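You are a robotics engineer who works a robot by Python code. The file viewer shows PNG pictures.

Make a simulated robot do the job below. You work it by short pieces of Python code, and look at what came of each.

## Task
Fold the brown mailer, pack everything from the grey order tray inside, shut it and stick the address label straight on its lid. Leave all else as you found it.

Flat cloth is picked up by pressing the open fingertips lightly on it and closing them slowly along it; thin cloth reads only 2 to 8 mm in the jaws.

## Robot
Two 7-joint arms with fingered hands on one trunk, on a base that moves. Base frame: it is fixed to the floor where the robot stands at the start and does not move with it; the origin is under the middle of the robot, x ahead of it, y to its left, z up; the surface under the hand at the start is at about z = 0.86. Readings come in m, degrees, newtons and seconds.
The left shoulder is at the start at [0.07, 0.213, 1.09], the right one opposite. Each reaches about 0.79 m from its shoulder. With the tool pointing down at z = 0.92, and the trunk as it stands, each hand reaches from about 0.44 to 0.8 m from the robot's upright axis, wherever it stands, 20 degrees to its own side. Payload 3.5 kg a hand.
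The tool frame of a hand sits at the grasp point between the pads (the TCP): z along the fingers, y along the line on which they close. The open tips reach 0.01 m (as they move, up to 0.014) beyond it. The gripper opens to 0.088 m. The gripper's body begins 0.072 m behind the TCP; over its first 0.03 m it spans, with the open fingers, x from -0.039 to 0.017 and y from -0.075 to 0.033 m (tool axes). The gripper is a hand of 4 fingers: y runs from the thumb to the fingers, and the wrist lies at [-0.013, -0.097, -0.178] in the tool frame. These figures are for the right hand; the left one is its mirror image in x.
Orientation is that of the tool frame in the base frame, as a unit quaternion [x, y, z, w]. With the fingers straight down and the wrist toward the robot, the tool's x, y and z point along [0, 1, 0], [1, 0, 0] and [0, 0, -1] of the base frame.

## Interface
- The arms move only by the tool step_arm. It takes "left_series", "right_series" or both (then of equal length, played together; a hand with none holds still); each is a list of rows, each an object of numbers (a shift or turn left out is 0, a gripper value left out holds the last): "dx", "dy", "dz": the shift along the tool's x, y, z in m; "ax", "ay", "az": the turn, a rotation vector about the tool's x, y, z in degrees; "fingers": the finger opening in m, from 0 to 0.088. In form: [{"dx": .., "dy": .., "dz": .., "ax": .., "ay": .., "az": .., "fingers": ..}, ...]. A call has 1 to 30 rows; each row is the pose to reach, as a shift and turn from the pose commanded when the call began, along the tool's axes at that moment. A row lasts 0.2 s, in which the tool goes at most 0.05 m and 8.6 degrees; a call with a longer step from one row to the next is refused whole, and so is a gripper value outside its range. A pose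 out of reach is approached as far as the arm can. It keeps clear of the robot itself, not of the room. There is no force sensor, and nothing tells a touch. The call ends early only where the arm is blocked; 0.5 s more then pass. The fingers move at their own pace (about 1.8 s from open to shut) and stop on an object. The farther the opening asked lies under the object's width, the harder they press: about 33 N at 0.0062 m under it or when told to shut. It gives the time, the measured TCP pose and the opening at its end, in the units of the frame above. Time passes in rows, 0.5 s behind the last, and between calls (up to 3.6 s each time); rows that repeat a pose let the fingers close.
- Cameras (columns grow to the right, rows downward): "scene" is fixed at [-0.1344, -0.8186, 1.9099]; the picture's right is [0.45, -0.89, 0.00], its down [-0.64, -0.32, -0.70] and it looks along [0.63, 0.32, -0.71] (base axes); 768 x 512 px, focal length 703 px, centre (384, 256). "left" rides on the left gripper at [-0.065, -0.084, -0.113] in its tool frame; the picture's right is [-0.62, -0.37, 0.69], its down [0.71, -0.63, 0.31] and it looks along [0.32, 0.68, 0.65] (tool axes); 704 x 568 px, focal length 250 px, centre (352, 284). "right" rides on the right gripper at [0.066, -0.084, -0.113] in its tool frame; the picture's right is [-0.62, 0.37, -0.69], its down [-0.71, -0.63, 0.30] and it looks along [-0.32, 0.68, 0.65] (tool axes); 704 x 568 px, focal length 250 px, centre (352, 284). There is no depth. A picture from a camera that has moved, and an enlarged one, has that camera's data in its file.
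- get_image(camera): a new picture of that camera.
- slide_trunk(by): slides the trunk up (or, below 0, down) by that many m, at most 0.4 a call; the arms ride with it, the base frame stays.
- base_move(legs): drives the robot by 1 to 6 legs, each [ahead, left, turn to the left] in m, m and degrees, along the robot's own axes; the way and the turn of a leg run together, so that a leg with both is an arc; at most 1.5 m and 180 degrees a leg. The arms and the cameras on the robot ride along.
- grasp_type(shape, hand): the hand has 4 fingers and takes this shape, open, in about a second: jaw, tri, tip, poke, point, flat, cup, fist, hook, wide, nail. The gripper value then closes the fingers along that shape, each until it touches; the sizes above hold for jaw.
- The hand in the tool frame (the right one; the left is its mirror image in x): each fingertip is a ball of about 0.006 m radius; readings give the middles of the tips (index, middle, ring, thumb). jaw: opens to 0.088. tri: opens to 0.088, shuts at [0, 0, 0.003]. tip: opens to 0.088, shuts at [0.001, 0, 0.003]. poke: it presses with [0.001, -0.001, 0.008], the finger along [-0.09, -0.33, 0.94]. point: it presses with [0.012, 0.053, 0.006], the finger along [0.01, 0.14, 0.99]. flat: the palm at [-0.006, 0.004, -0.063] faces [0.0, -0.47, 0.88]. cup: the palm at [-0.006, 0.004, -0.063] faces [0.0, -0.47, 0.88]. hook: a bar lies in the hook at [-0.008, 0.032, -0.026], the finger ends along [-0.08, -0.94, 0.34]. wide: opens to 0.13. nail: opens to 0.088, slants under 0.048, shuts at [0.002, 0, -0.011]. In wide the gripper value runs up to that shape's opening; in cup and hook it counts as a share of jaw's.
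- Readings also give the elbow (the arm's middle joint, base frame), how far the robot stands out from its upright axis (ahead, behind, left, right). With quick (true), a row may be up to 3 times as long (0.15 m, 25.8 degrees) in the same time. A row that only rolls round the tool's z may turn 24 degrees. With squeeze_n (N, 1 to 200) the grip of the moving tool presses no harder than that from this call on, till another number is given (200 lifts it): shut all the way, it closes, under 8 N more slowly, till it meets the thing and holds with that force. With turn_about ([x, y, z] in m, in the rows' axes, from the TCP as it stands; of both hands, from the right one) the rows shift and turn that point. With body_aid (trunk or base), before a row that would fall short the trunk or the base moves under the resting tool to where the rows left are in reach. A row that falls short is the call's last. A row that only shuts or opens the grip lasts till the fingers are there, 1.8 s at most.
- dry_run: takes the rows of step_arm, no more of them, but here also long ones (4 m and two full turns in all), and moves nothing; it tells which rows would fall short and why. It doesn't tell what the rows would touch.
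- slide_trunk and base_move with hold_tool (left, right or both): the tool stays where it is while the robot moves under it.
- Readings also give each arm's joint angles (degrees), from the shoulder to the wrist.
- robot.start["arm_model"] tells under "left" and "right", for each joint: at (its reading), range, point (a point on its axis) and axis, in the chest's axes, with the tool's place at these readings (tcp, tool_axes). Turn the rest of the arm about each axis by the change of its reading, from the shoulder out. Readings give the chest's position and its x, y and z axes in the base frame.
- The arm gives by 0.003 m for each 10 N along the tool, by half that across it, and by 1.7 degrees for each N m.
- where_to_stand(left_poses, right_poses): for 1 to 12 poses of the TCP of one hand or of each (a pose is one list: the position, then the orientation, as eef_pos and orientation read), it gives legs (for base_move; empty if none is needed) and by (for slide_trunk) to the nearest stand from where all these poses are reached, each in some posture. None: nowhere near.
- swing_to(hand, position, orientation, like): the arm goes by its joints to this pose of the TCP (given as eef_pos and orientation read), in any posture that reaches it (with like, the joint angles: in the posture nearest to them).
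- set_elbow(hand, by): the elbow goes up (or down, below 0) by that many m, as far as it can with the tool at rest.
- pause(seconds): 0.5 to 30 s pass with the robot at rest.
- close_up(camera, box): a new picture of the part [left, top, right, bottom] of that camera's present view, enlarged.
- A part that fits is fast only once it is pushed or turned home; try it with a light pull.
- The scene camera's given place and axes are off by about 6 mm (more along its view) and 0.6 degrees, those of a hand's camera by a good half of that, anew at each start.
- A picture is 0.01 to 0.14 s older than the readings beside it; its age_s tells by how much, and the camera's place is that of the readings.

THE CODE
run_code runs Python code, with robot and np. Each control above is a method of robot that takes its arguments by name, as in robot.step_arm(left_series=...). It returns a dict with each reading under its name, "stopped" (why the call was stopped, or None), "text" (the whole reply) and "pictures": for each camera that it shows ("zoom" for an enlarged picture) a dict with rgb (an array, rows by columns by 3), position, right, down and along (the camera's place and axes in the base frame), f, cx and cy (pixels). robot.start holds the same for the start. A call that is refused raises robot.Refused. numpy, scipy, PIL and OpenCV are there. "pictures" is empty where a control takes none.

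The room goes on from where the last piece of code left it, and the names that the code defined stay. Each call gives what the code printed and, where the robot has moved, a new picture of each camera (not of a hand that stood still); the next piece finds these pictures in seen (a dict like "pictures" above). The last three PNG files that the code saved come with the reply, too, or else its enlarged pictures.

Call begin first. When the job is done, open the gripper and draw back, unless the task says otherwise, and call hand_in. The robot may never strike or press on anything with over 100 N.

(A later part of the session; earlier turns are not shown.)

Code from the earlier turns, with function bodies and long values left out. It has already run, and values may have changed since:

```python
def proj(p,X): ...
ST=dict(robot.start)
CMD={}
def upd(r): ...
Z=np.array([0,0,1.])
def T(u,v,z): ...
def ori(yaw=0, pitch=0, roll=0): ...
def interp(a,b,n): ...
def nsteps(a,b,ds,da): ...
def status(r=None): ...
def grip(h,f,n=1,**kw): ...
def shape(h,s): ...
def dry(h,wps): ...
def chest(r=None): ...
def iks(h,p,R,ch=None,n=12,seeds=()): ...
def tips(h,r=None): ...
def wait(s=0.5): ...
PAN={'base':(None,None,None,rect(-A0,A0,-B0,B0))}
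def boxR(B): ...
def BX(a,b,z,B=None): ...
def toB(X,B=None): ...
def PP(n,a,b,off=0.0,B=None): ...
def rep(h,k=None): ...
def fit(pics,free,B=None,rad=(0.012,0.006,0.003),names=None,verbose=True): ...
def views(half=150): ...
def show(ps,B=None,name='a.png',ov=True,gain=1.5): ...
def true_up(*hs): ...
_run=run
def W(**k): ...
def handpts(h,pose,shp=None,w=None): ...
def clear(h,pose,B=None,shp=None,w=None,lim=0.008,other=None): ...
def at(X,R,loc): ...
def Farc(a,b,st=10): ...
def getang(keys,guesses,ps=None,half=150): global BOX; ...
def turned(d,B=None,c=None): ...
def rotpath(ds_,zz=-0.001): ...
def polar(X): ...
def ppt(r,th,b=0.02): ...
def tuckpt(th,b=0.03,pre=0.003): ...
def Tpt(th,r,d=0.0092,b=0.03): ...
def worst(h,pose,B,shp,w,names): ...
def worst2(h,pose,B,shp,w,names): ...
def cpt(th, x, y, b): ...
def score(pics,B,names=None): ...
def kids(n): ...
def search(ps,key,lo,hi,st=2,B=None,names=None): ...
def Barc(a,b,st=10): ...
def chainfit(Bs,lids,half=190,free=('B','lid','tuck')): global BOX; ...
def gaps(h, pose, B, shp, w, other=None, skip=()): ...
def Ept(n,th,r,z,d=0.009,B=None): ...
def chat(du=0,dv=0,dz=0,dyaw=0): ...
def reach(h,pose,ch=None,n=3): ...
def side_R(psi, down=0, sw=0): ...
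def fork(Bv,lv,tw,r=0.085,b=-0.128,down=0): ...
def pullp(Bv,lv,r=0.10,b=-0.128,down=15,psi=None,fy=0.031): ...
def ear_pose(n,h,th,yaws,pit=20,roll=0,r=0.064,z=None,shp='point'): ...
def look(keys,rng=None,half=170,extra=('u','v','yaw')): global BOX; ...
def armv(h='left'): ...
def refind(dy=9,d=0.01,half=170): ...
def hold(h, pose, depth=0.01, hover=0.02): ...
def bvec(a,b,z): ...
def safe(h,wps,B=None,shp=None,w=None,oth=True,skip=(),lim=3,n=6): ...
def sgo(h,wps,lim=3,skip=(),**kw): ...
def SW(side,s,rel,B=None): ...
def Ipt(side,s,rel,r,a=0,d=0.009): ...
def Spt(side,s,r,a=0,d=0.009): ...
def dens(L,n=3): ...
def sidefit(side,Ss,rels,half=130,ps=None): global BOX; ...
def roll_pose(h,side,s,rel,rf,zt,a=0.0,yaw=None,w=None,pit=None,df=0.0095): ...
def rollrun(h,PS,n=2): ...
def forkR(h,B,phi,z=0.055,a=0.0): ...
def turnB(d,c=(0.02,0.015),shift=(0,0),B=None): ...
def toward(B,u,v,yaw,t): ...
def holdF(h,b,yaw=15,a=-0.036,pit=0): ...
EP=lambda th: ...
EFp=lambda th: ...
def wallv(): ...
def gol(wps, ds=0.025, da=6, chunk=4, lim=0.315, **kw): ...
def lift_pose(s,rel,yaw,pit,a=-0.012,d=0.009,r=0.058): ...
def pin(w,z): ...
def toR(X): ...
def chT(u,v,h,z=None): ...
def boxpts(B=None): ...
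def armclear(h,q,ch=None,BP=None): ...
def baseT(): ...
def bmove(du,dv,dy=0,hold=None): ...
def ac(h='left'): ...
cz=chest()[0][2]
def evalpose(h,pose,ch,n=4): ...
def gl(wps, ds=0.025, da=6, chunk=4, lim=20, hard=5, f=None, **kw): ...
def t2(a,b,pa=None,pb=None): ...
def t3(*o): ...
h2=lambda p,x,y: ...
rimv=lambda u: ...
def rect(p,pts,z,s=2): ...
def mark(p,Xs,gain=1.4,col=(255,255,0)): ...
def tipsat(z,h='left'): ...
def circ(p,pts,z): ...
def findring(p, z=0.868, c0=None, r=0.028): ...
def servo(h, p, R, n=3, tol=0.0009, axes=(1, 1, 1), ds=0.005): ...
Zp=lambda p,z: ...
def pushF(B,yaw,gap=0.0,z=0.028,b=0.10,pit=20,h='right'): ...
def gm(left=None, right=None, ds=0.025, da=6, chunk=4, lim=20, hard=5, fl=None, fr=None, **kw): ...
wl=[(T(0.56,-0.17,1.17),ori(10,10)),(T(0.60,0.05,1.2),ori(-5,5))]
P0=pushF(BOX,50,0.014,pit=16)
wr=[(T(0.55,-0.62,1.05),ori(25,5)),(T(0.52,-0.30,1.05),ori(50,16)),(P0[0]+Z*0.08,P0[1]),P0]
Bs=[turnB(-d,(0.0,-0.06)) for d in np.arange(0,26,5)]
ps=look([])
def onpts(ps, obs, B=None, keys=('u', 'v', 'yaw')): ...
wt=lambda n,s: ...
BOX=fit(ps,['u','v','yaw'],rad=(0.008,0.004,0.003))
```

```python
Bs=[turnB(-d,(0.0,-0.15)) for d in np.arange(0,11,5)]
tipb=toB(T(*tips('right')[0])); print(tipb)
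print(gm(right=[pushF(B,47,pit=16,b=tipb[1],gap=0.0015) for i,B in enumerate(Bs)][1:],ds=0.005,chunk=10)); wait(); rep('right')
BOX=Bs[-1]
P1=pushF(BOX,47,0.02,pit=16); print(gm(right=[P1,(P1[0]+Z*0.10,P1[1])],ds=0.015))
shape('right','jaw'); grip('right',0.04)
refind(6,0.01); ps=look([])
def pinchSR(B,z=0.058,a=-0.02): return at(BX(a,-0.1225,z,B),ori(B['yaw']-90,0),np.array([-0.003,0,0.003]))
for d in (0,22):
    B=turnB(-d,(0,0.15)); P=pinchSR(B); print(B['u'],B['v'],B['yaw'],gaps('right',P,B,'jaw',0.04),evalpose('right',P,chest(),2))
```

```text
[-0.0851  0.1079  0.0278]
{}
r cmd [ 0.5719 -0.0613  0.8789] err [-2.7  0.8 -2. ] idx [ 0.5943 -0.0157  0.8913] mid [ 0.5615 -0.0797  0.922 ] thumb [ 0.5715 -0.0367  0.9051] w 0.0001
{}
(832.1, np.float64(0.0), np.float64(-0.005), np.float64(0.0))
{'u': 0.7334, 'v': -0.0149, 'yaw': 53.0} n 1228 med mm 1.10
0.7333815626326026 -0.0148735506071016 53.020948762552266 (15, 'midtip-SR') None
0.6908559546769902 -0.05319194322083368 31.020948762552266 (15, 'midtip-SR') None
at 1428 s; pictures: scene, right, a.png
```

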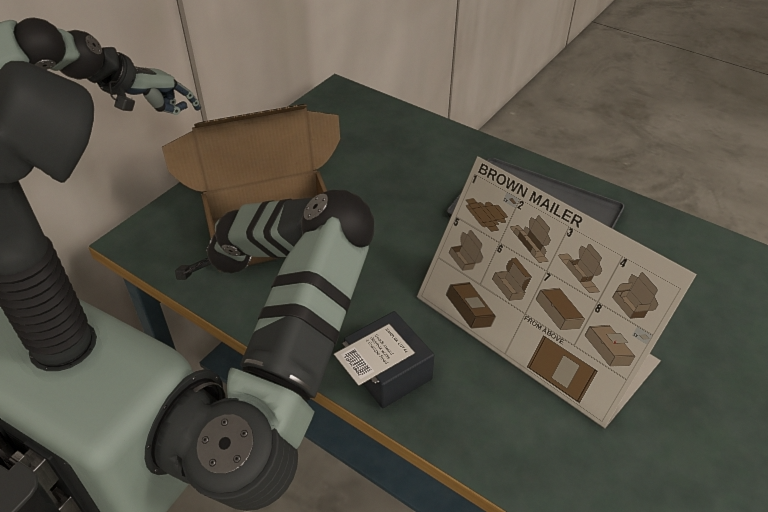

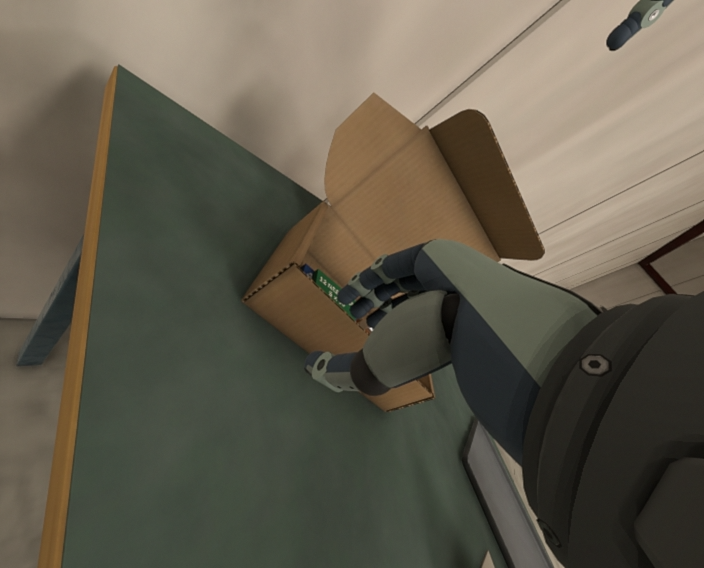

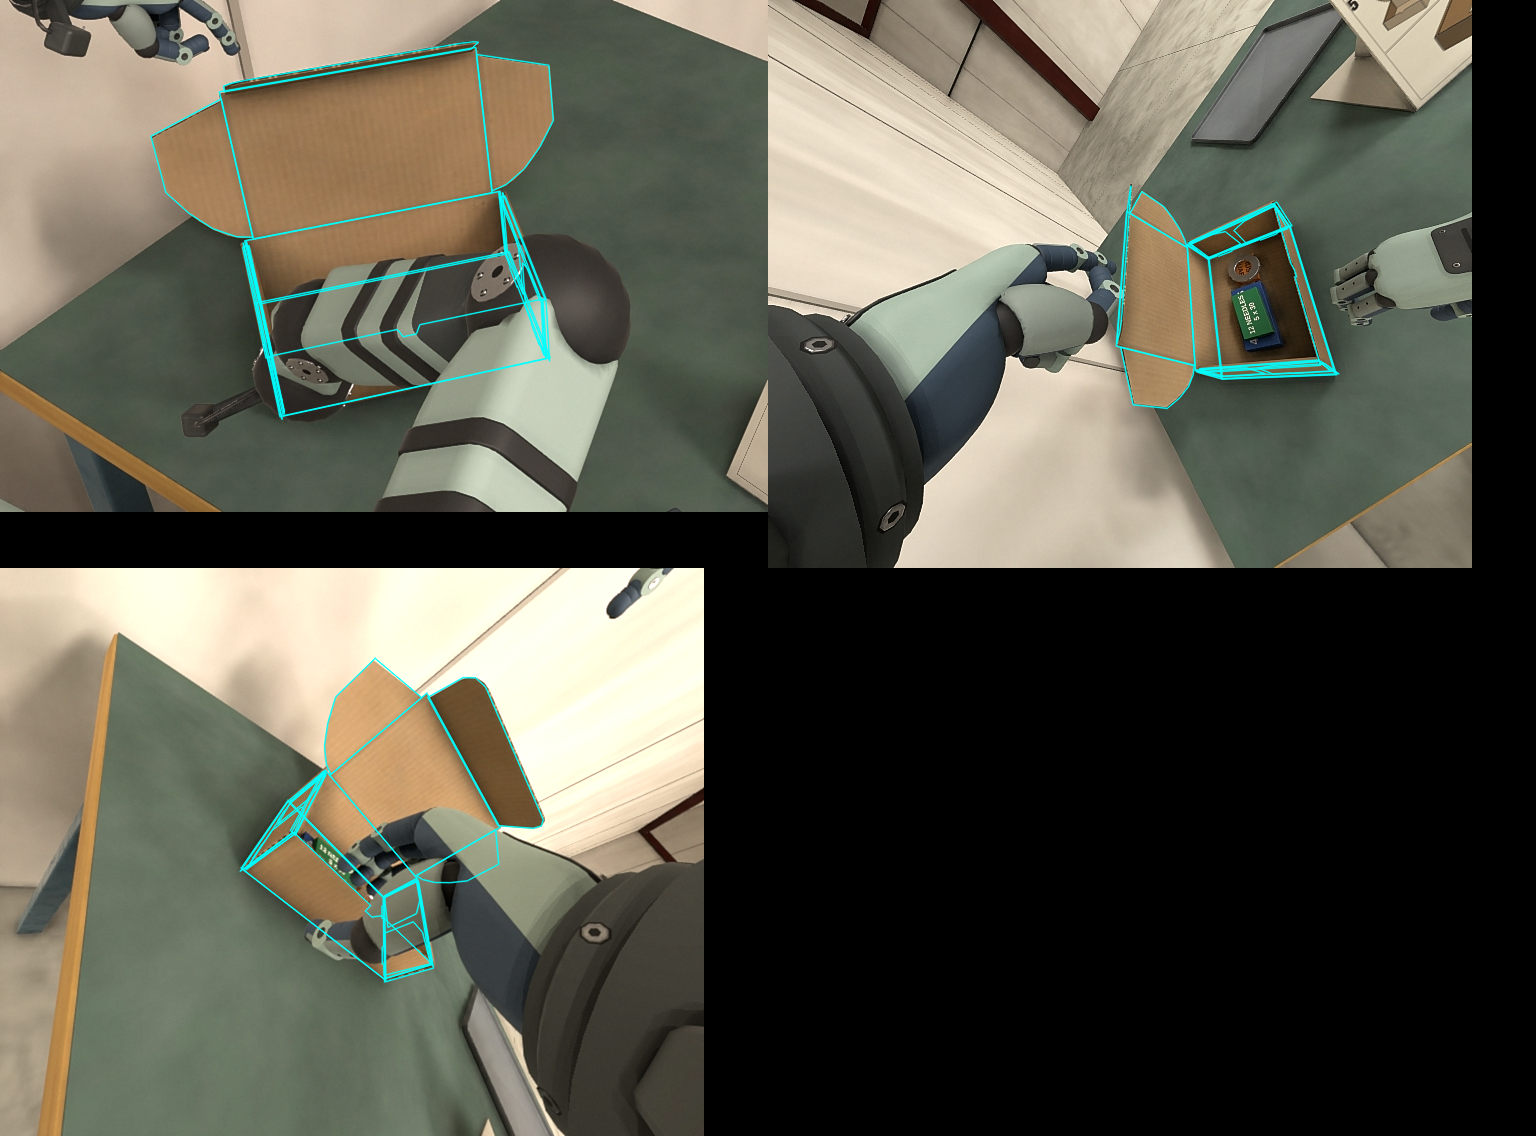

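```python
print(np.round(np.array(PAN['wL'][3])-[0.1535,0.1145],4).tolist()); print(np.round(np.array(PAN['tuck'][3]),4).tolist())
IDX=lambda h,w=0.07:np.array([(-0.005 if h=='left' else 0.005),w/2+0.005,0.003])
def wingpose(h,B,r=0.095,d=0.052,rho=35,pit=10,psi=0,gap=0.0):
    m=1 if h=='left' else -1; n='wL' if m>0 else 'wR'
    return at(PP(n,0.1535+r,m*(0.1145+d),-(0.003+0.005+gap),B),ori(B['yaw']-m*psi,pit,-m*rho),IDX(h))
def tuckpinch(h,B,b,s=0.048,psi=0):
    A=B['B']+B['lid']+B['tuck']; return at(PP('tuck',0.308+s,b,-0.0015,B),ori(B['yaw']+psi,190-A-10+0*A if False else (A-90)),np.array([0.003 if h=='left' else -0.003,0,0.001]))
def ev(h,P,B,ch,n=2):
    o=iks(h,P[0],P[1],ch=ch,n=n,seeds=[np.array(ST[h+'_joint angles']),np.array([125,25,0,100,0,0,0.])])
    if not o: return None
    best=None
    for x in o[:3]:
        c=armclear(h,x[1],ch,boxpts(B)); s=min(x[0]*3,min(c.values()))
        if best is None or s>best[0]: best=(s,round(x[0]),round(x[1][3]),min(c,key=c.get),min(c.values()))
    return best[1:]
B31=turnB(-18,(0,0.15))
for B,stands in ((BOX,[(0.27,-0.40,40),(0.32,-0.44,50),(0.25,-0.36,45)]),(B31,[(0.2,-0.33,30),(0.22,-0.36,38)])):
    print('box',round(B['u'],3),round(B['v'],3),round(B['yaw']))
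    for h in ('left','right'):
        n='wL' if h=='left' else 'wR'
        print('  gaps',h,[gaps(h,wingpose(h,W(B=None) if False else dict(B,**{n:t})),dict(B,**{n:t}),'jaw',0.07,skip=('idxtip-'+n,)) for t in (0,30,60,92)])
    for st in stands:
        ch=chT(*st,cz); print(' ',st)
        for h in ('left','right'):
            n='wL' if h=='left' else 'wR'; m=1 if h=='left' else -1
            Bc=dict(B,wL=92,wR=92,B=90,lid=48)
            print('    ',h,[ev(h,wingpose(h,dict(B,**{n:t})),B,ch) for t in (0,92)],ev(h,wingpose(h,Bc),Bc,ch),'tuck',ev(h,tuckpinch(h,B,m*0.04),B,ch))
```

```text
[[0.002, 0.0], [0.0065, 0.0145], [0.0205, 0.0335], [0.0415, 0.0505], [0.0675, 0.0655], [0.1255, 0.0655], [0.1475, 0.0]]
[[0.308, -0.11], [0.308, 0.11], [0.36, 0.11], [0.372, 0.104], [0.3775, 0.092], [0.3775, -0.092], [0.372, -0.104], [0.36, -0.11]]
box 0.733 -0.015 53
  gaps left [(-6, 'idx-wL'), (-2, 'idx-wL'), (3, 'idx-wL'), (7, 'idx-wL')]
  gaps right [(-6, 'idx-wR'), (-2, 'idx-wR'), (3, 'idx-wR'), (7, 'idx-wR')]
  (0.27, -0.4, 40)
     left [(43, 101, 'BOX', 156), (31, 113, 'BOX', 167)] (20, 124, 'BOX', 117) tuck (23, 87, 'BOX', 139)
     right [(55, 60, 'CARD', 64), (58, 86, 'CARD', 86)] (43, 101, 'CARD', 51) tuck (43, 97, 'BOX', 139)
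  (0.32, -0.44, 50)
     left [(53, 91, 'BOX', 156), (37, 107, 'BOX', 167)] (25, 119, 'BOX', 117) tuck (24, 87, 'BOX', 139)
     right [(50, 79, 'CARD', 63), (41, 100, 'CARD', 82)] (33, 111, 'CARD', 40) tuck (40, 104, 'BOX', 139)
  (0.25, -0.36, 45)
     left [(45, 99, 'BOX', 156), (36, 108, 'BOX', 167)] (25, 119, 'BOX', 117) tuck (28, 84, 'BOX', 139)
     right [(64, 68, 'CARD', 68), (51, 93, 'CARD', 89)] (39, 105, 'CARD', 56) tuck (37, 107, 'BOX', 139)
box 0.7 -0.047 35
  gaps left [(-6, 'idx-wL'), (-2, 'idx-wL'), (3, 'idx-wL'), (7, 'idx-wL')]
  gaps right [(-6, 'idx-wR'), (-2, 'idx-wR'), (3, 'idx-wR'), (7, 'idx-wR')]
  (0.2, -0.33, 30)
     left [(43, 100, 'BOX', 156), (31, 113, 'WALL', 113)] (20, 124, 'BOX', 117) tuck (32, 100, 'BOX', 139)
     right [(59, 85, 'CARD', 87), (40, 104, 'CARD', 148)] (28, 116, 'DISP', 105) tuck (40, 104, 'BOX', 139)
  (0.22, -0.36, 38)
     left [(54, 90, 'BOX', 156), (38, 106, 'WALL', 149)] (25, 119, 'BOX', 117) tuck (28, 94, 'BOX', 139)
     right [(49, 95, 'CARD', 87), (32, 112, 'CARD', 148)] (21, 123, 'DISP', 105) tuck (36, 108, 'BOX', 139)
at 1428 s; pictures: none, as the robot has not moved
```

```python
wr=[(T(0.60,-0.12,1.02),ori(50,10)),(T(0.74,-0.2,1.02),ori(53,10))]
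print(safe('right',wr)); print(gm(right=wr))
ch=chT(0.24,-0.37,45,cz)
for h in ('left','right'): print(ev(h,CMD[h],BOX,ch))
bmove(0.24-baseT()[0],-0.37-baseT()[1],45-baseT()[2],hold='both'); status(); print(ac(),ac('right'))
```

```text
(30, '')
{}
(37, 88, 'WALL', 235)
(12, 132, 'CARD', 174)
base None [0.257, -0.315, 46.1]
L T [0.5928 0.0577 1.2006] err [0. 0. 0.] deg 0.0 w 0.0809 q [143.3, 25.8, 55.4, 102.9, 30.2, -20.8, -47.1] elb [0.2  0.08 1.44]
R T [ 0.7366 -0.1904  1.018 ] err [0. 0. 0.] deg 0.0 w 0.04 q [143.4, 73.8, 33.1, 142.5, 46.5, 32.8, -44.2] elb [ 0.72 -0.55  1.29]
{'CARD': 615, 'DISP': 384, 'BOX': 270, 'WALL': 210} {'CARD': 173, 'DISP': 207, 'BOX': 260, 'WALL': 611}
at 1437 s; pictures: scene, right, left
```

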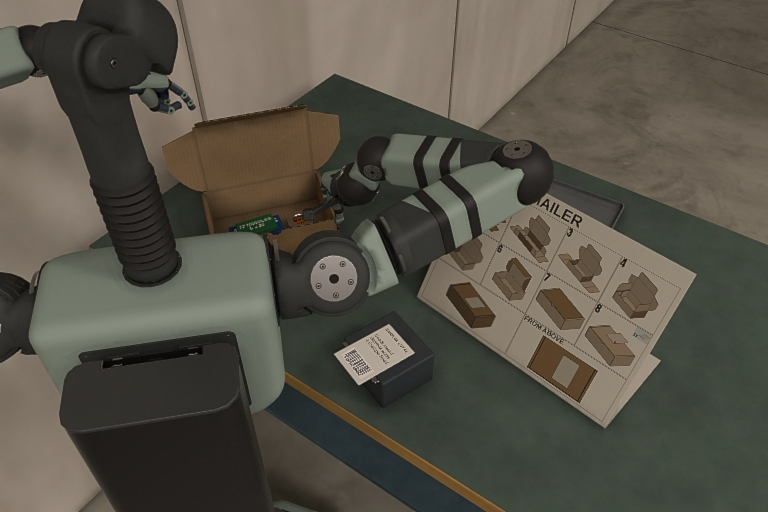

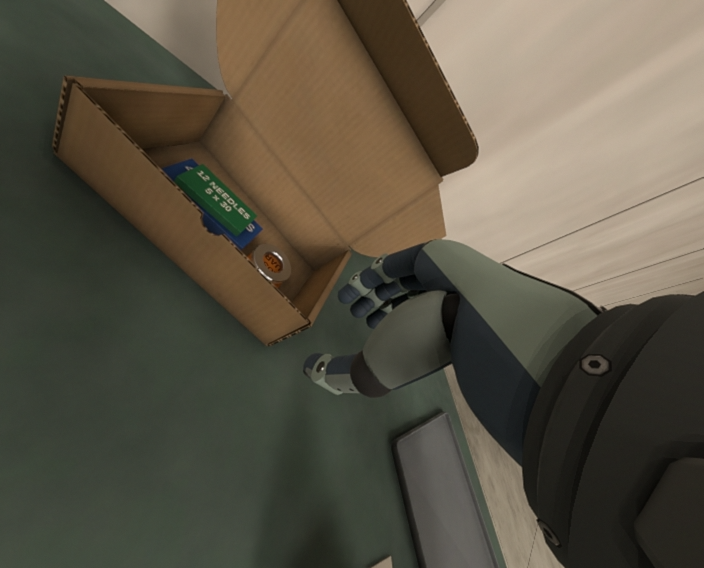

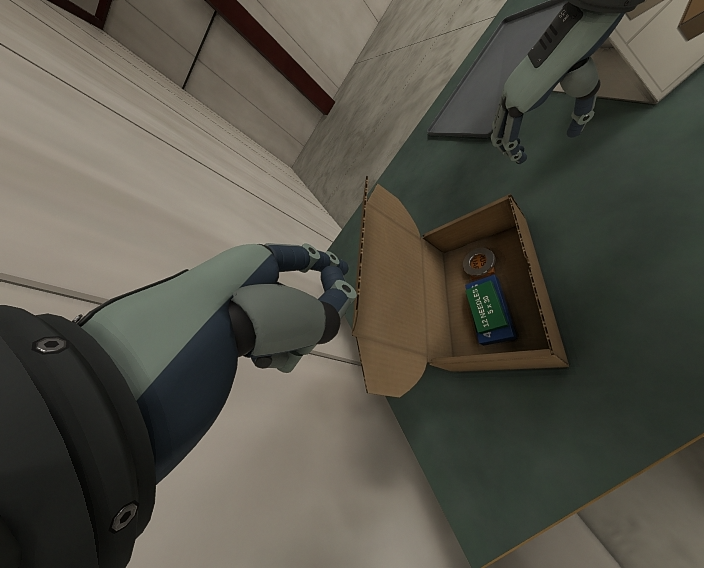

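```python
bmove(0.235-baseT()[0],-0.375-baseT()[1],0,hold='both'); shape('left','jaw'); grip('left',0.07); grip('right',0.045); wait(1)
print(np.round(ST['left_fingertips'],4)); status()
def wingpose(h,B,r=0.105,d=0.054,rho=40,pit=0,psi=0,gap=0.0):
    m=1 if h=='left' else -1; n='wL' if m>0 else 'wR'
    return at(PP(n,0.1535+r,m*(0.1145+d),-(0.003+0.005+gap),B),ori(B['yaw']-m*psi,pit,-m*rho),IDX(h))
ch=chest()
for h,o in (('left','right'),('right','left')):
    n='wL' if h=='left' else 'wR'; m=1 if h=='left' else -1
    PTk=tuckpinch(o,BOX,-m*0.02); other=handpts(o,PTk,'jaw',0.0)
    print(o,'tuck',clear(o,PTk,BOX,'jaw',0.035,lim=0.012),ev(o,PTk,BOX,ch),toB(PTk[0]),toB(PTk[0]+PTk[1].apply([0,-.097,-.178])))
    for t in (0,30,60,92):
        B=dict(BOX,**{n:t}); P=wingpose(h,B); print('  ',t,clear(h,P,B,'jaw',0.07,lim=0.015,other=other),ev(h,P,B,ch))
```

```text
base None [0.238, -0.379, 45.8]
[[-0.0051  0.0412  0.0032]
 [ 0.0093  0.0408  0.0033]
 [ 0.0226  0.042  -0.0005]
 [ 0.0006 -0.0419  0.0016]]
L T [0.5956 0.0583 1.2003] err [-1.   0.9 -1.8] deg 0.1 w 0.068 q [138.7, 23.5, 51.1, 88.9, 27.4, -27.9, -54.6] elb [0.2  0.03 1.42]
R T [ 0.7362 -0.1898  1.0186] err [-1.5  0.8 -1.3] deg 0.1 w 0.044 q [134.0, 56.8, 37.4, 131.3, 38.1, 31.0, -38.7] elb [ 0.71 -0.54  1.33]
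right tuck {} (42, 102, 'BOX', 139) [ 0.0659 -0.017   0.258 ] [-0.1333 -0.017   0.2957]
   0 {'midtip-wL': 1, 'ringtip-wL': 8, 'mid-wL': 9, 'idxtip-wL': -3, 'idx-wL': -5} (56, 86, 'BOX', 161)
   30 {'ringtip-wL': 14, 'midtip-wL': 6, 'idxtip-wL': -1, 'idx-wL': 1} (50, 94, 'BOX', 161)
   60 {'midtip-wL': 9, 'idxtip-wL': -1, 'idx-wL': 5} (45, 99, 'BOX', 165)
   92 {'midtip-wL': 10, 'idxtip-wL': -1, 'idx-wL': 8} (44, 100, 'BOX', 166)
left tuck {} (22, 73, 'BOX', 139) [0.0659 0.017  0.258 ] [-0.1333  0.017   0.2957]
   0 {'midtip-wR': 1, 'ringtip-wR': 8, 'mid-wR': 9, 'idxtip-wR': -3, 'idx-wR': -5} (37, 39, 'CARD', 82)
   30 {'ringtip-wR': 14, 'midtip-wR': 6, 'idxtip-wR': -1, 'idx-wR': 1} (54, 56, 'CARD', 74)
   60 {'midtip-wR': 9, 'idxtip-wR': -1, 'idx-wR': 5} (47, 64, 'CARD', 81)
   92 {'midtip-wR': 10, 'idxtip-wR': -1, 'idx-wR': 8} (60, 76, 'CARD', 92)
at 1444 s; pictures: scene, right, left
```

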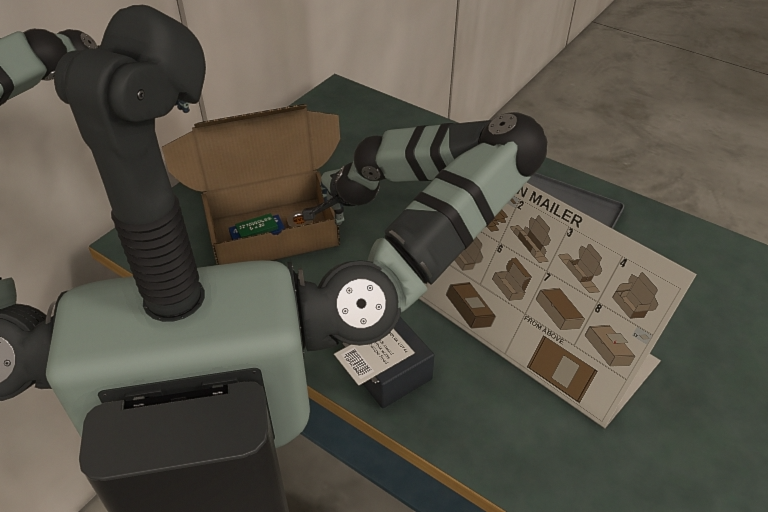

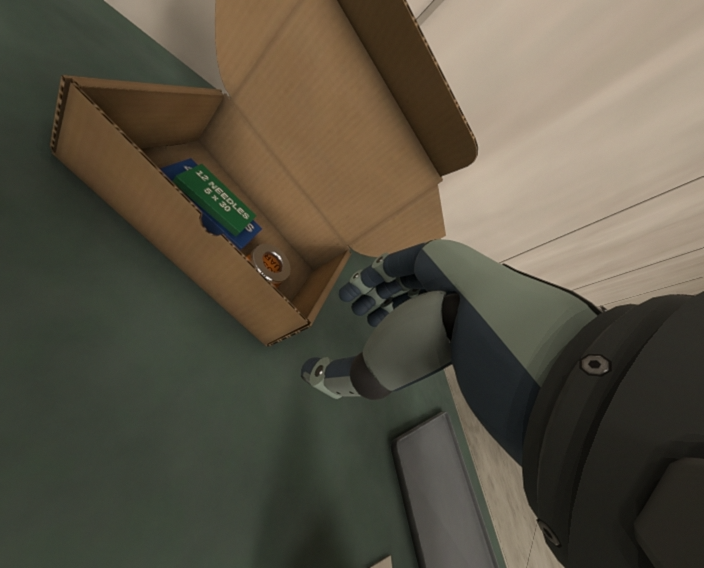

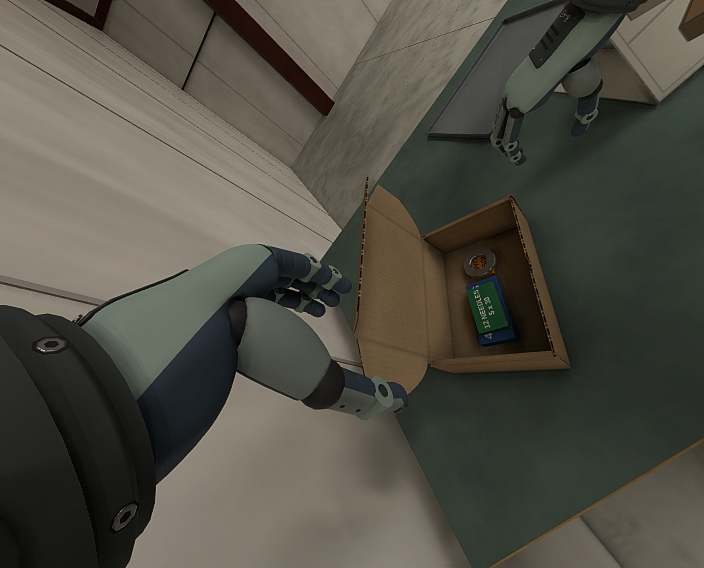

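```python
ps=look(['B','lid','tuck','wL','wR'])
back=lambda P,d:(P[0]-P[1].apply([0,0,d]),P[1])
PW=wingpose('left',BOX,gap=0.012); wl=[(PW[0]+bvec(0,0.05,0.12),PW[1]),(PW[0]+bvec(0,0.04,0.02),PW[1]),PW]
print(safe('left',wl,n=10)); print(gm(left=wl,ds=0.02)); true_up('left')
PTk=tuckpinch('right',BOX,0.01); wr=[back(PTk,0.09),back(PTk,0.04),PTk]
print(safe('right',wr,n=10)); print(gm(right=wr,ds=0.02)); true_up('right'); status()
ps=look(['B','lid','tuck','wL','wR'])
```

```text
{'u': 0.7331, 'v': -0.015, 'yaw': 53.3, 'B': 87.5, 'lid': -2.8, 'tuck': 55.5, 'wL': -1.8, 'wR': 1.0} n 1433 med mm 0.94
(6, 'idx-wL')
{}
(20, 'thumbtip-tuck')
{}
L T [0.6345 0.1463 1.0372] err [-2.2  0.2 -1.3] deg 0.2 w 0.068 q [107.8, 32.1, 55.4, 85.2, 17.7, 4.0, -10.7] elb [0.21 0.1  1.29]
R T [0.7586 0.0396 1.1214] err [ 1.1  0.1 -0.6] deg 0.3 w 0.044 q [122.8, 18.8, 34.6, 104.6, 1.4, 61.2, -37.2] elb [ 0.67 -0.35  1.36]
{'u': 0.733, 'v': -0.0132, 'yaw': 52.9, 'B': 90.3, 'lid': -6.6, 'tuck': 54.6, 'wL': -4.8, 'wR': -4.9} n 926 med mm 0.90
at 1461 s; pictures: scene, right, left, a.png
```

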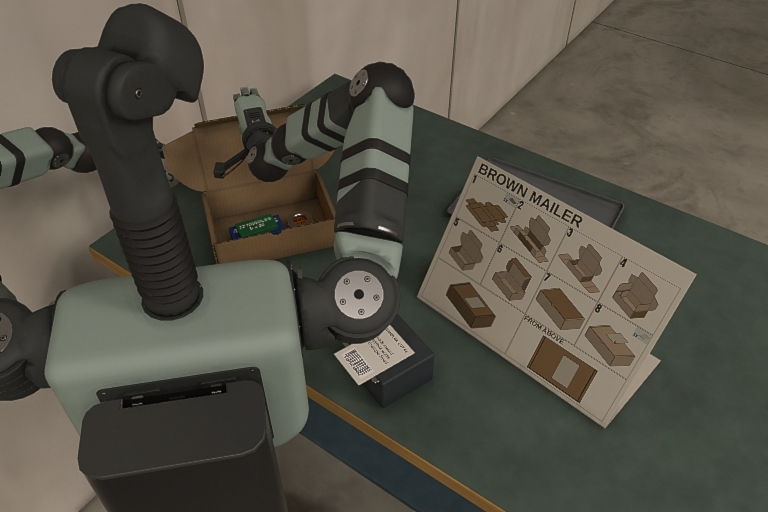

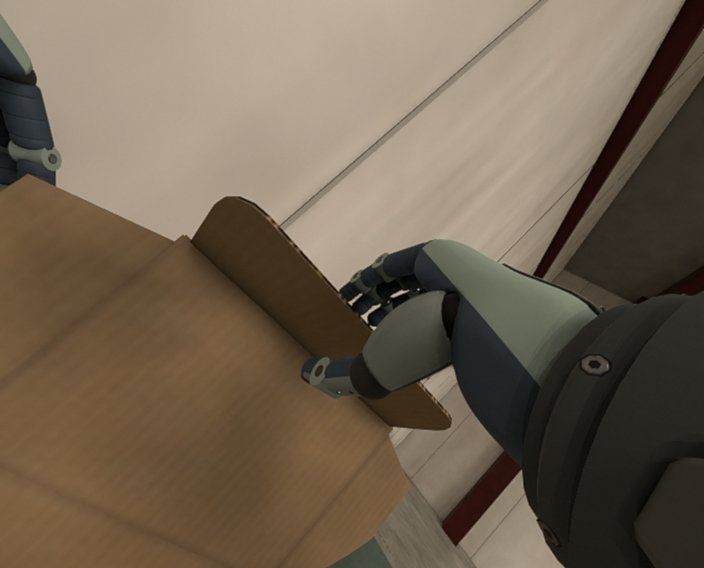

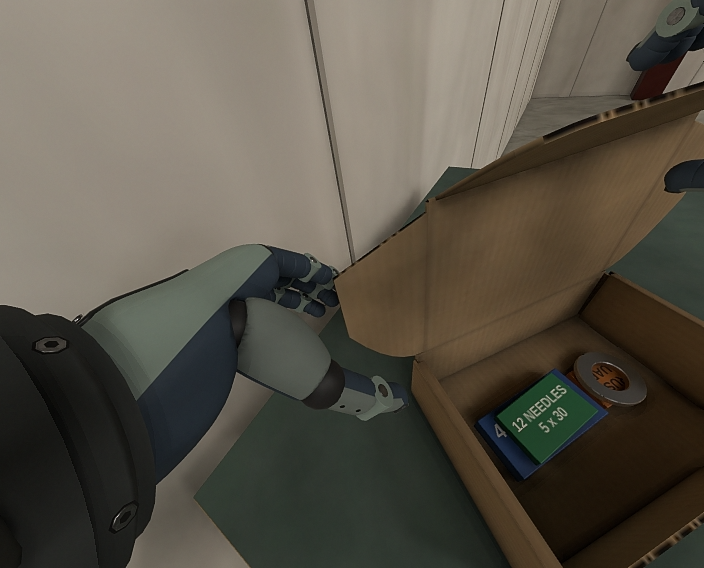

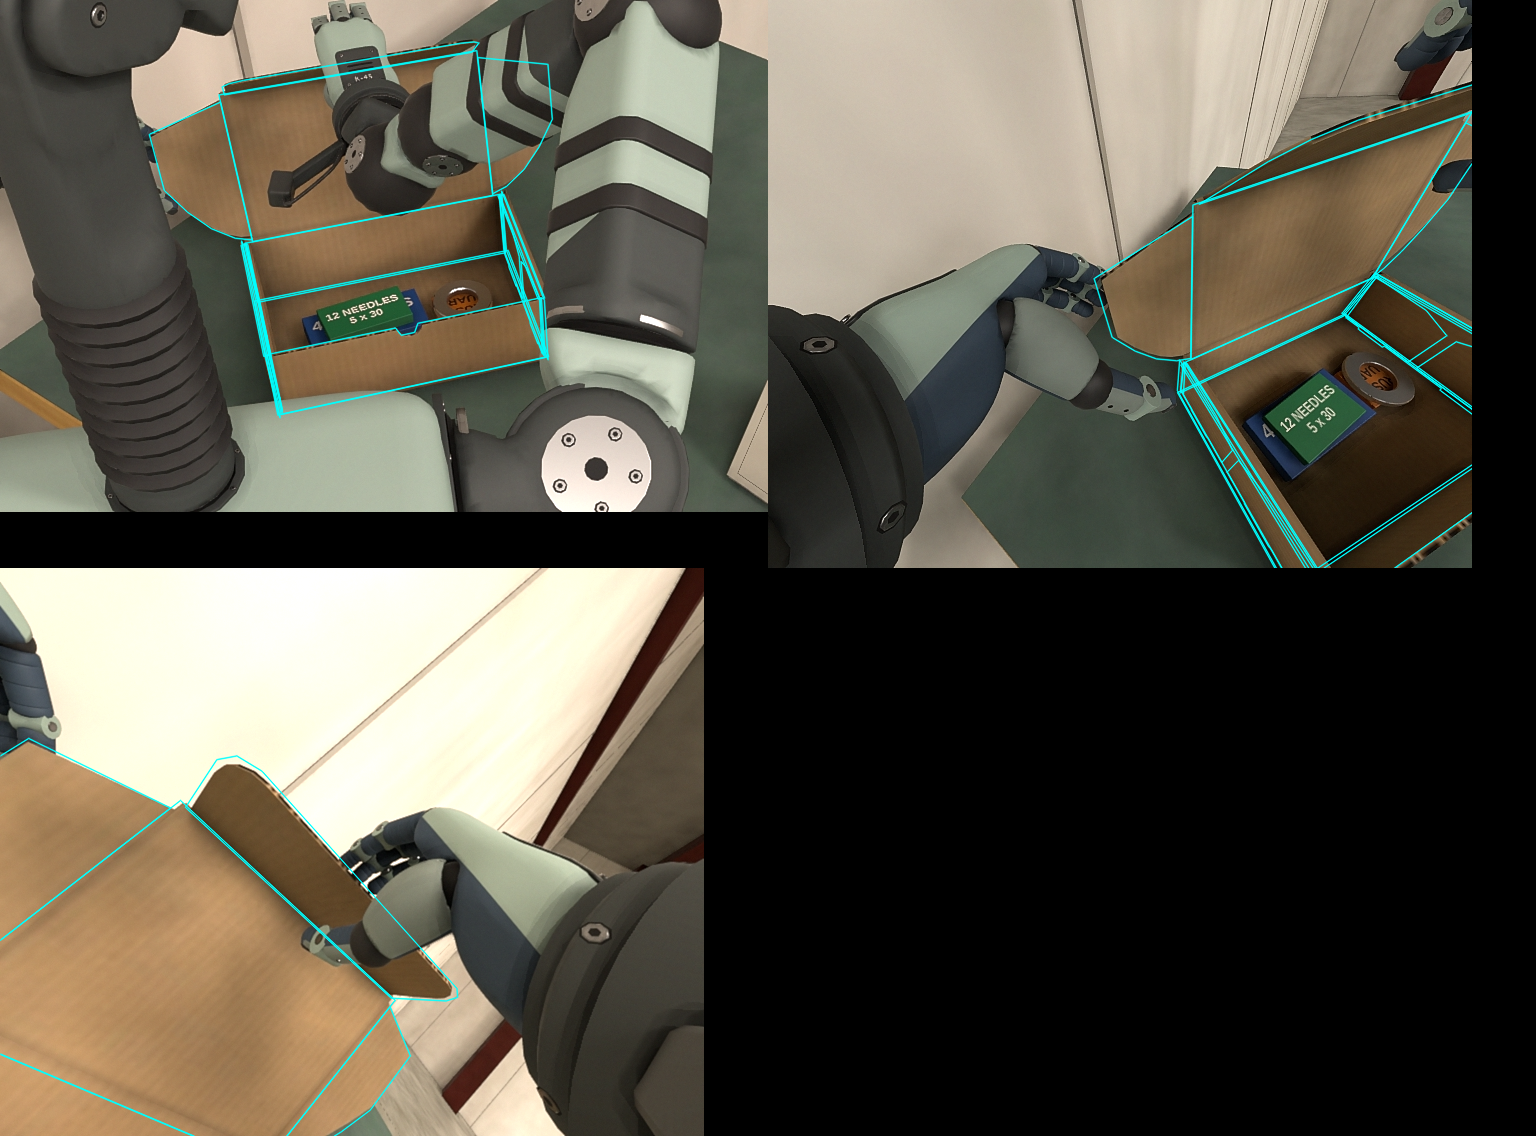

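```python
BOX.update(u=0.7332,v=-0.0143,yaw=53.1,B=87.5,lid=-3.3,tuck=55.5,wL=0,wR=0)
grip('right',0.0,squeeze_n=12); wait(1); rep('right')
dd=lambda t:np.interp(t,[0,30,60],[0.053,0.048,0.046])
print(gm(left=[wingpose('left',W(wL=t),d=dd(t)) for t in range(0,56,5)],ds=0.006,chunk=12)); wait(); rep('left')
BOX['wL']=55; ps=look(['lid','wL'],rng={'wL':(35,70)},half=140)
```

```text
r cmd [0.7575 0.0394 1.122 ] err [ 1.3  0.2 -0.5] idx [0.7577 0.0454 1.1241] mid [0.7691 0.0377 1.1214] thumb [0.7572 0.0373 1.1148] w 0.0009
{}
l cmd [0.6225 0.0919 1.0436] err [-2.5 -0.7 -1.1] idx [0.6502 0.1209 1.0432] mid [0.6405 0.1269 1.0341] thumb [0.5952 0.0574 1.0407] w 0.0685
{'u': 0.7349, 'v': -0.0132, 'yaw': 53.0, 'lid': -1.2, 'wL': 51.8} n 1017 med mm 1.14
at 1468 s; pictures: scene, right, left, a.png
```

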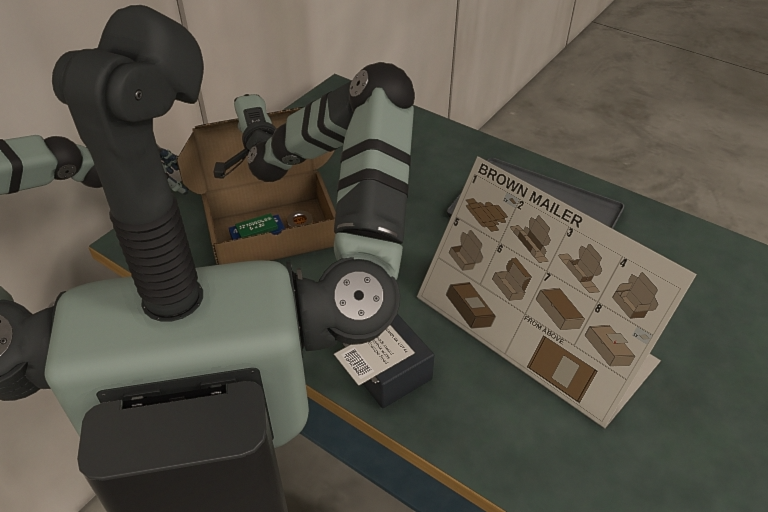

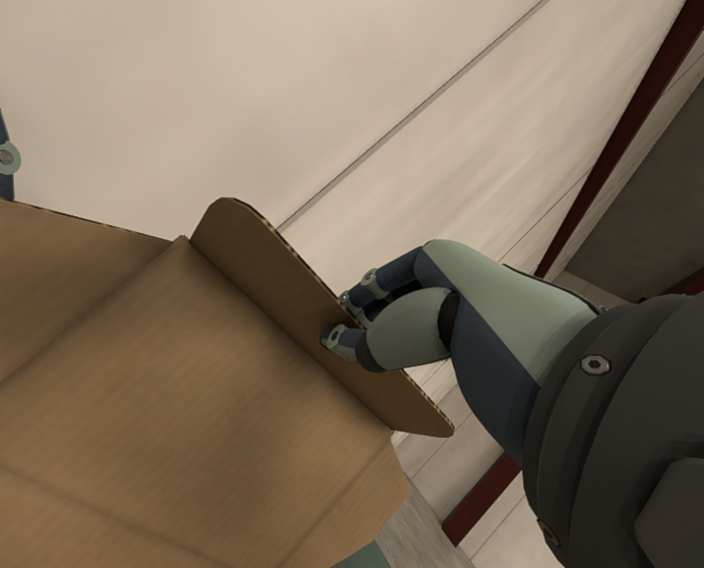

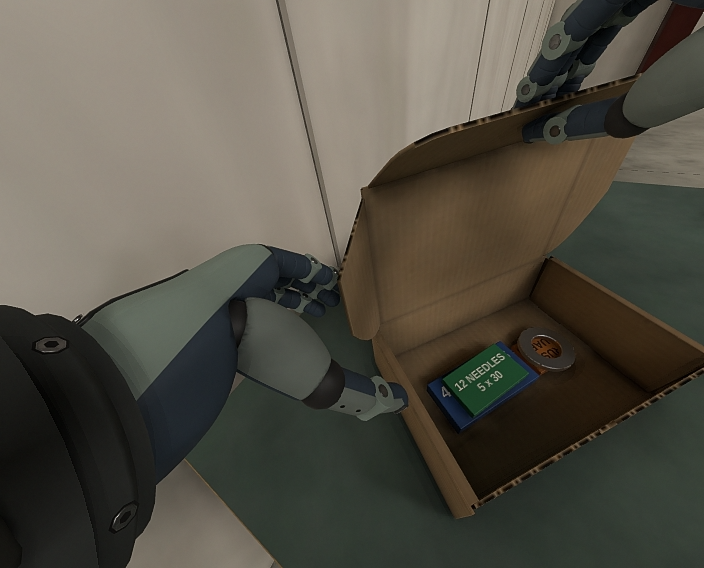

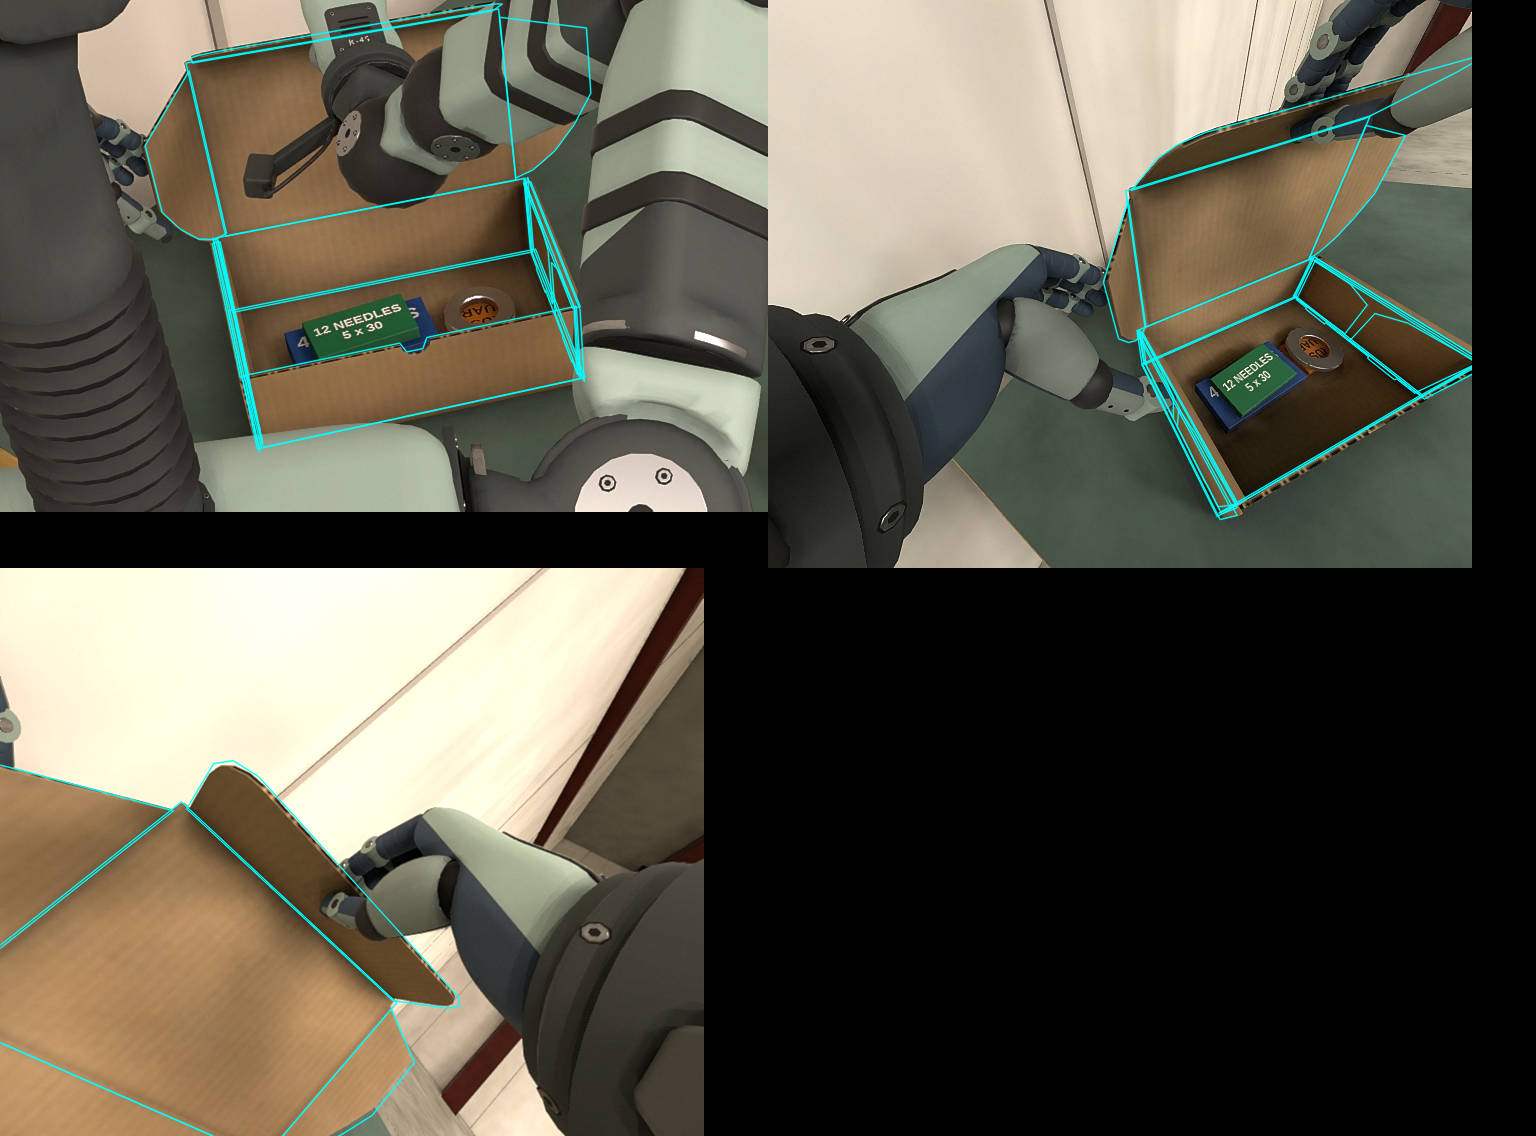

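```python
BOX.update(u=0.7338,v=-0.0138,lid=-2.5)
print(gm(left=[wingpose('left',W(wL=t),d=dd(t)) for t in range(60,101,5)],ds=0.005,chunk=12)); wait(); rep('left'); rep('right')
BOX['wL']=96; ps=look(['lid','wL'],rng={'wL':(80,110)},half=140)
```

```text
{}
l cmd [0.6417 0.0615 1.0444] err [-1.6 -1.7 -1.6] idx [0.6692 0.0873 1.044 ] mid [0.6608 0.0954 1.0345] thumb [0.6154 0.026  1.041 ] w 0.0679
r cmd [0.7575 0.0394 1.122 ] err [ 1.   0.  -0.2] idx [0.7578 0.046  1.123 ] mid [0.7688 0.0376 1.1217] thumb [0.7568 0.0372 1.1151] w 0.0008
{'u': 0.734, 'v': -0.0135, 'yaw': 52.8, 'lid': -1.1, 'wL': 99.9} n 1071 med mm 1.14
at 1471 s; pictures: scene, left, a.png
```

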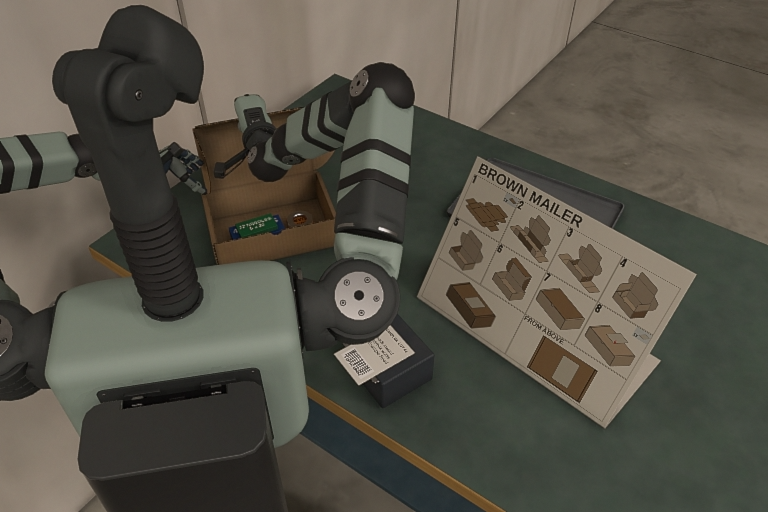

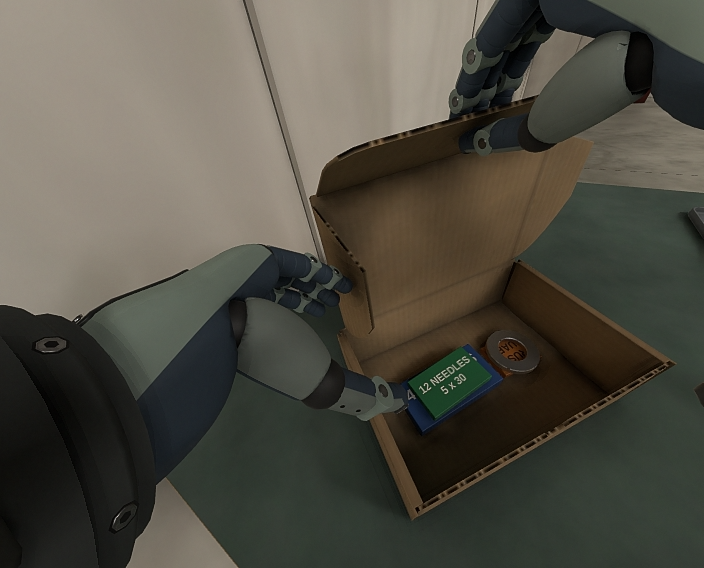

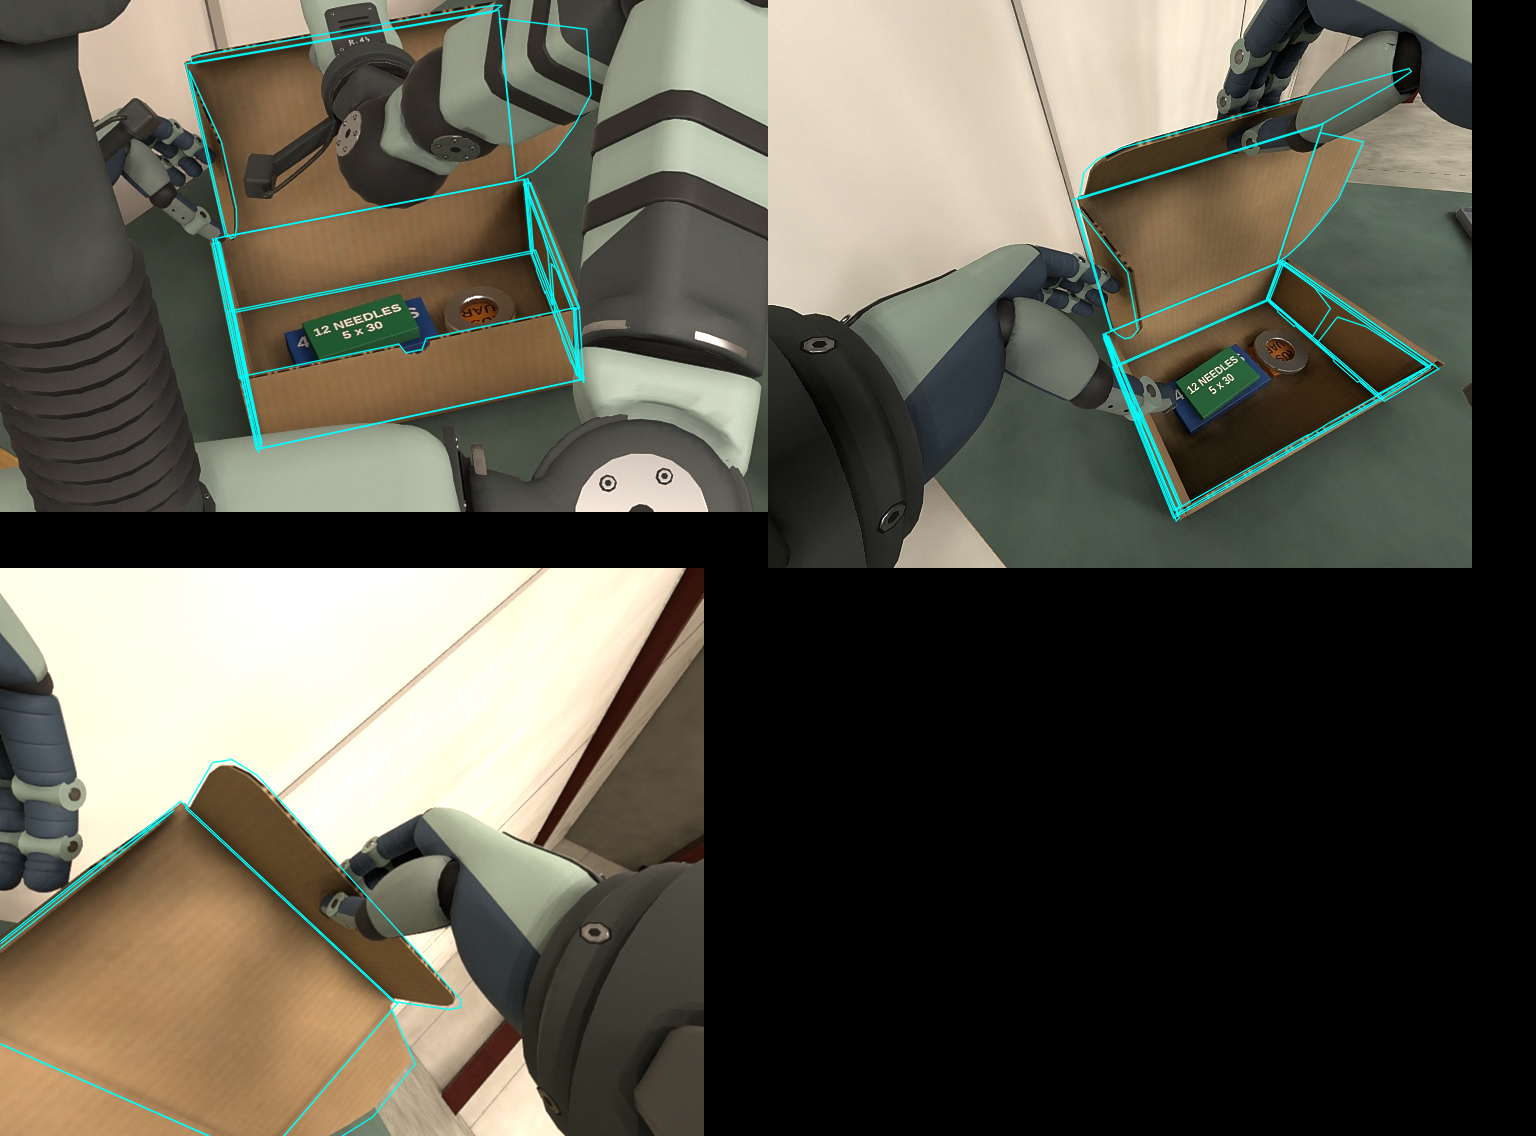

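```python
print(gm(left=[wingpose('left',W(wL=t),d=0.046) for t in (90,80,70,60,50)]+[wingpose('left',W(wL=50),d=0.046,gap=0.02)],ds=0.01,chunk=12)); wait()
grip('right',0.045); wait(1)
PTk=CMD['right']; print(gm(right=[back(PTk,0.04),back(PTk,0.08)],ds=0.015))
BOX['wL']=62; BOX['lid']=-3; ps=look(['lid','wL','tuck'],rng={'wL':(45,80)},half=140)
```

```text
{}
{}
{'u': 0.7363, 'v': -0.0128, 'yaw': 53.1, 'lid': -0.5, 'wL': 63.7, 'tuck': 54.2} n 1090 med mm 0.99
at 1480 s; pictures: scene, right, left, a.png
```

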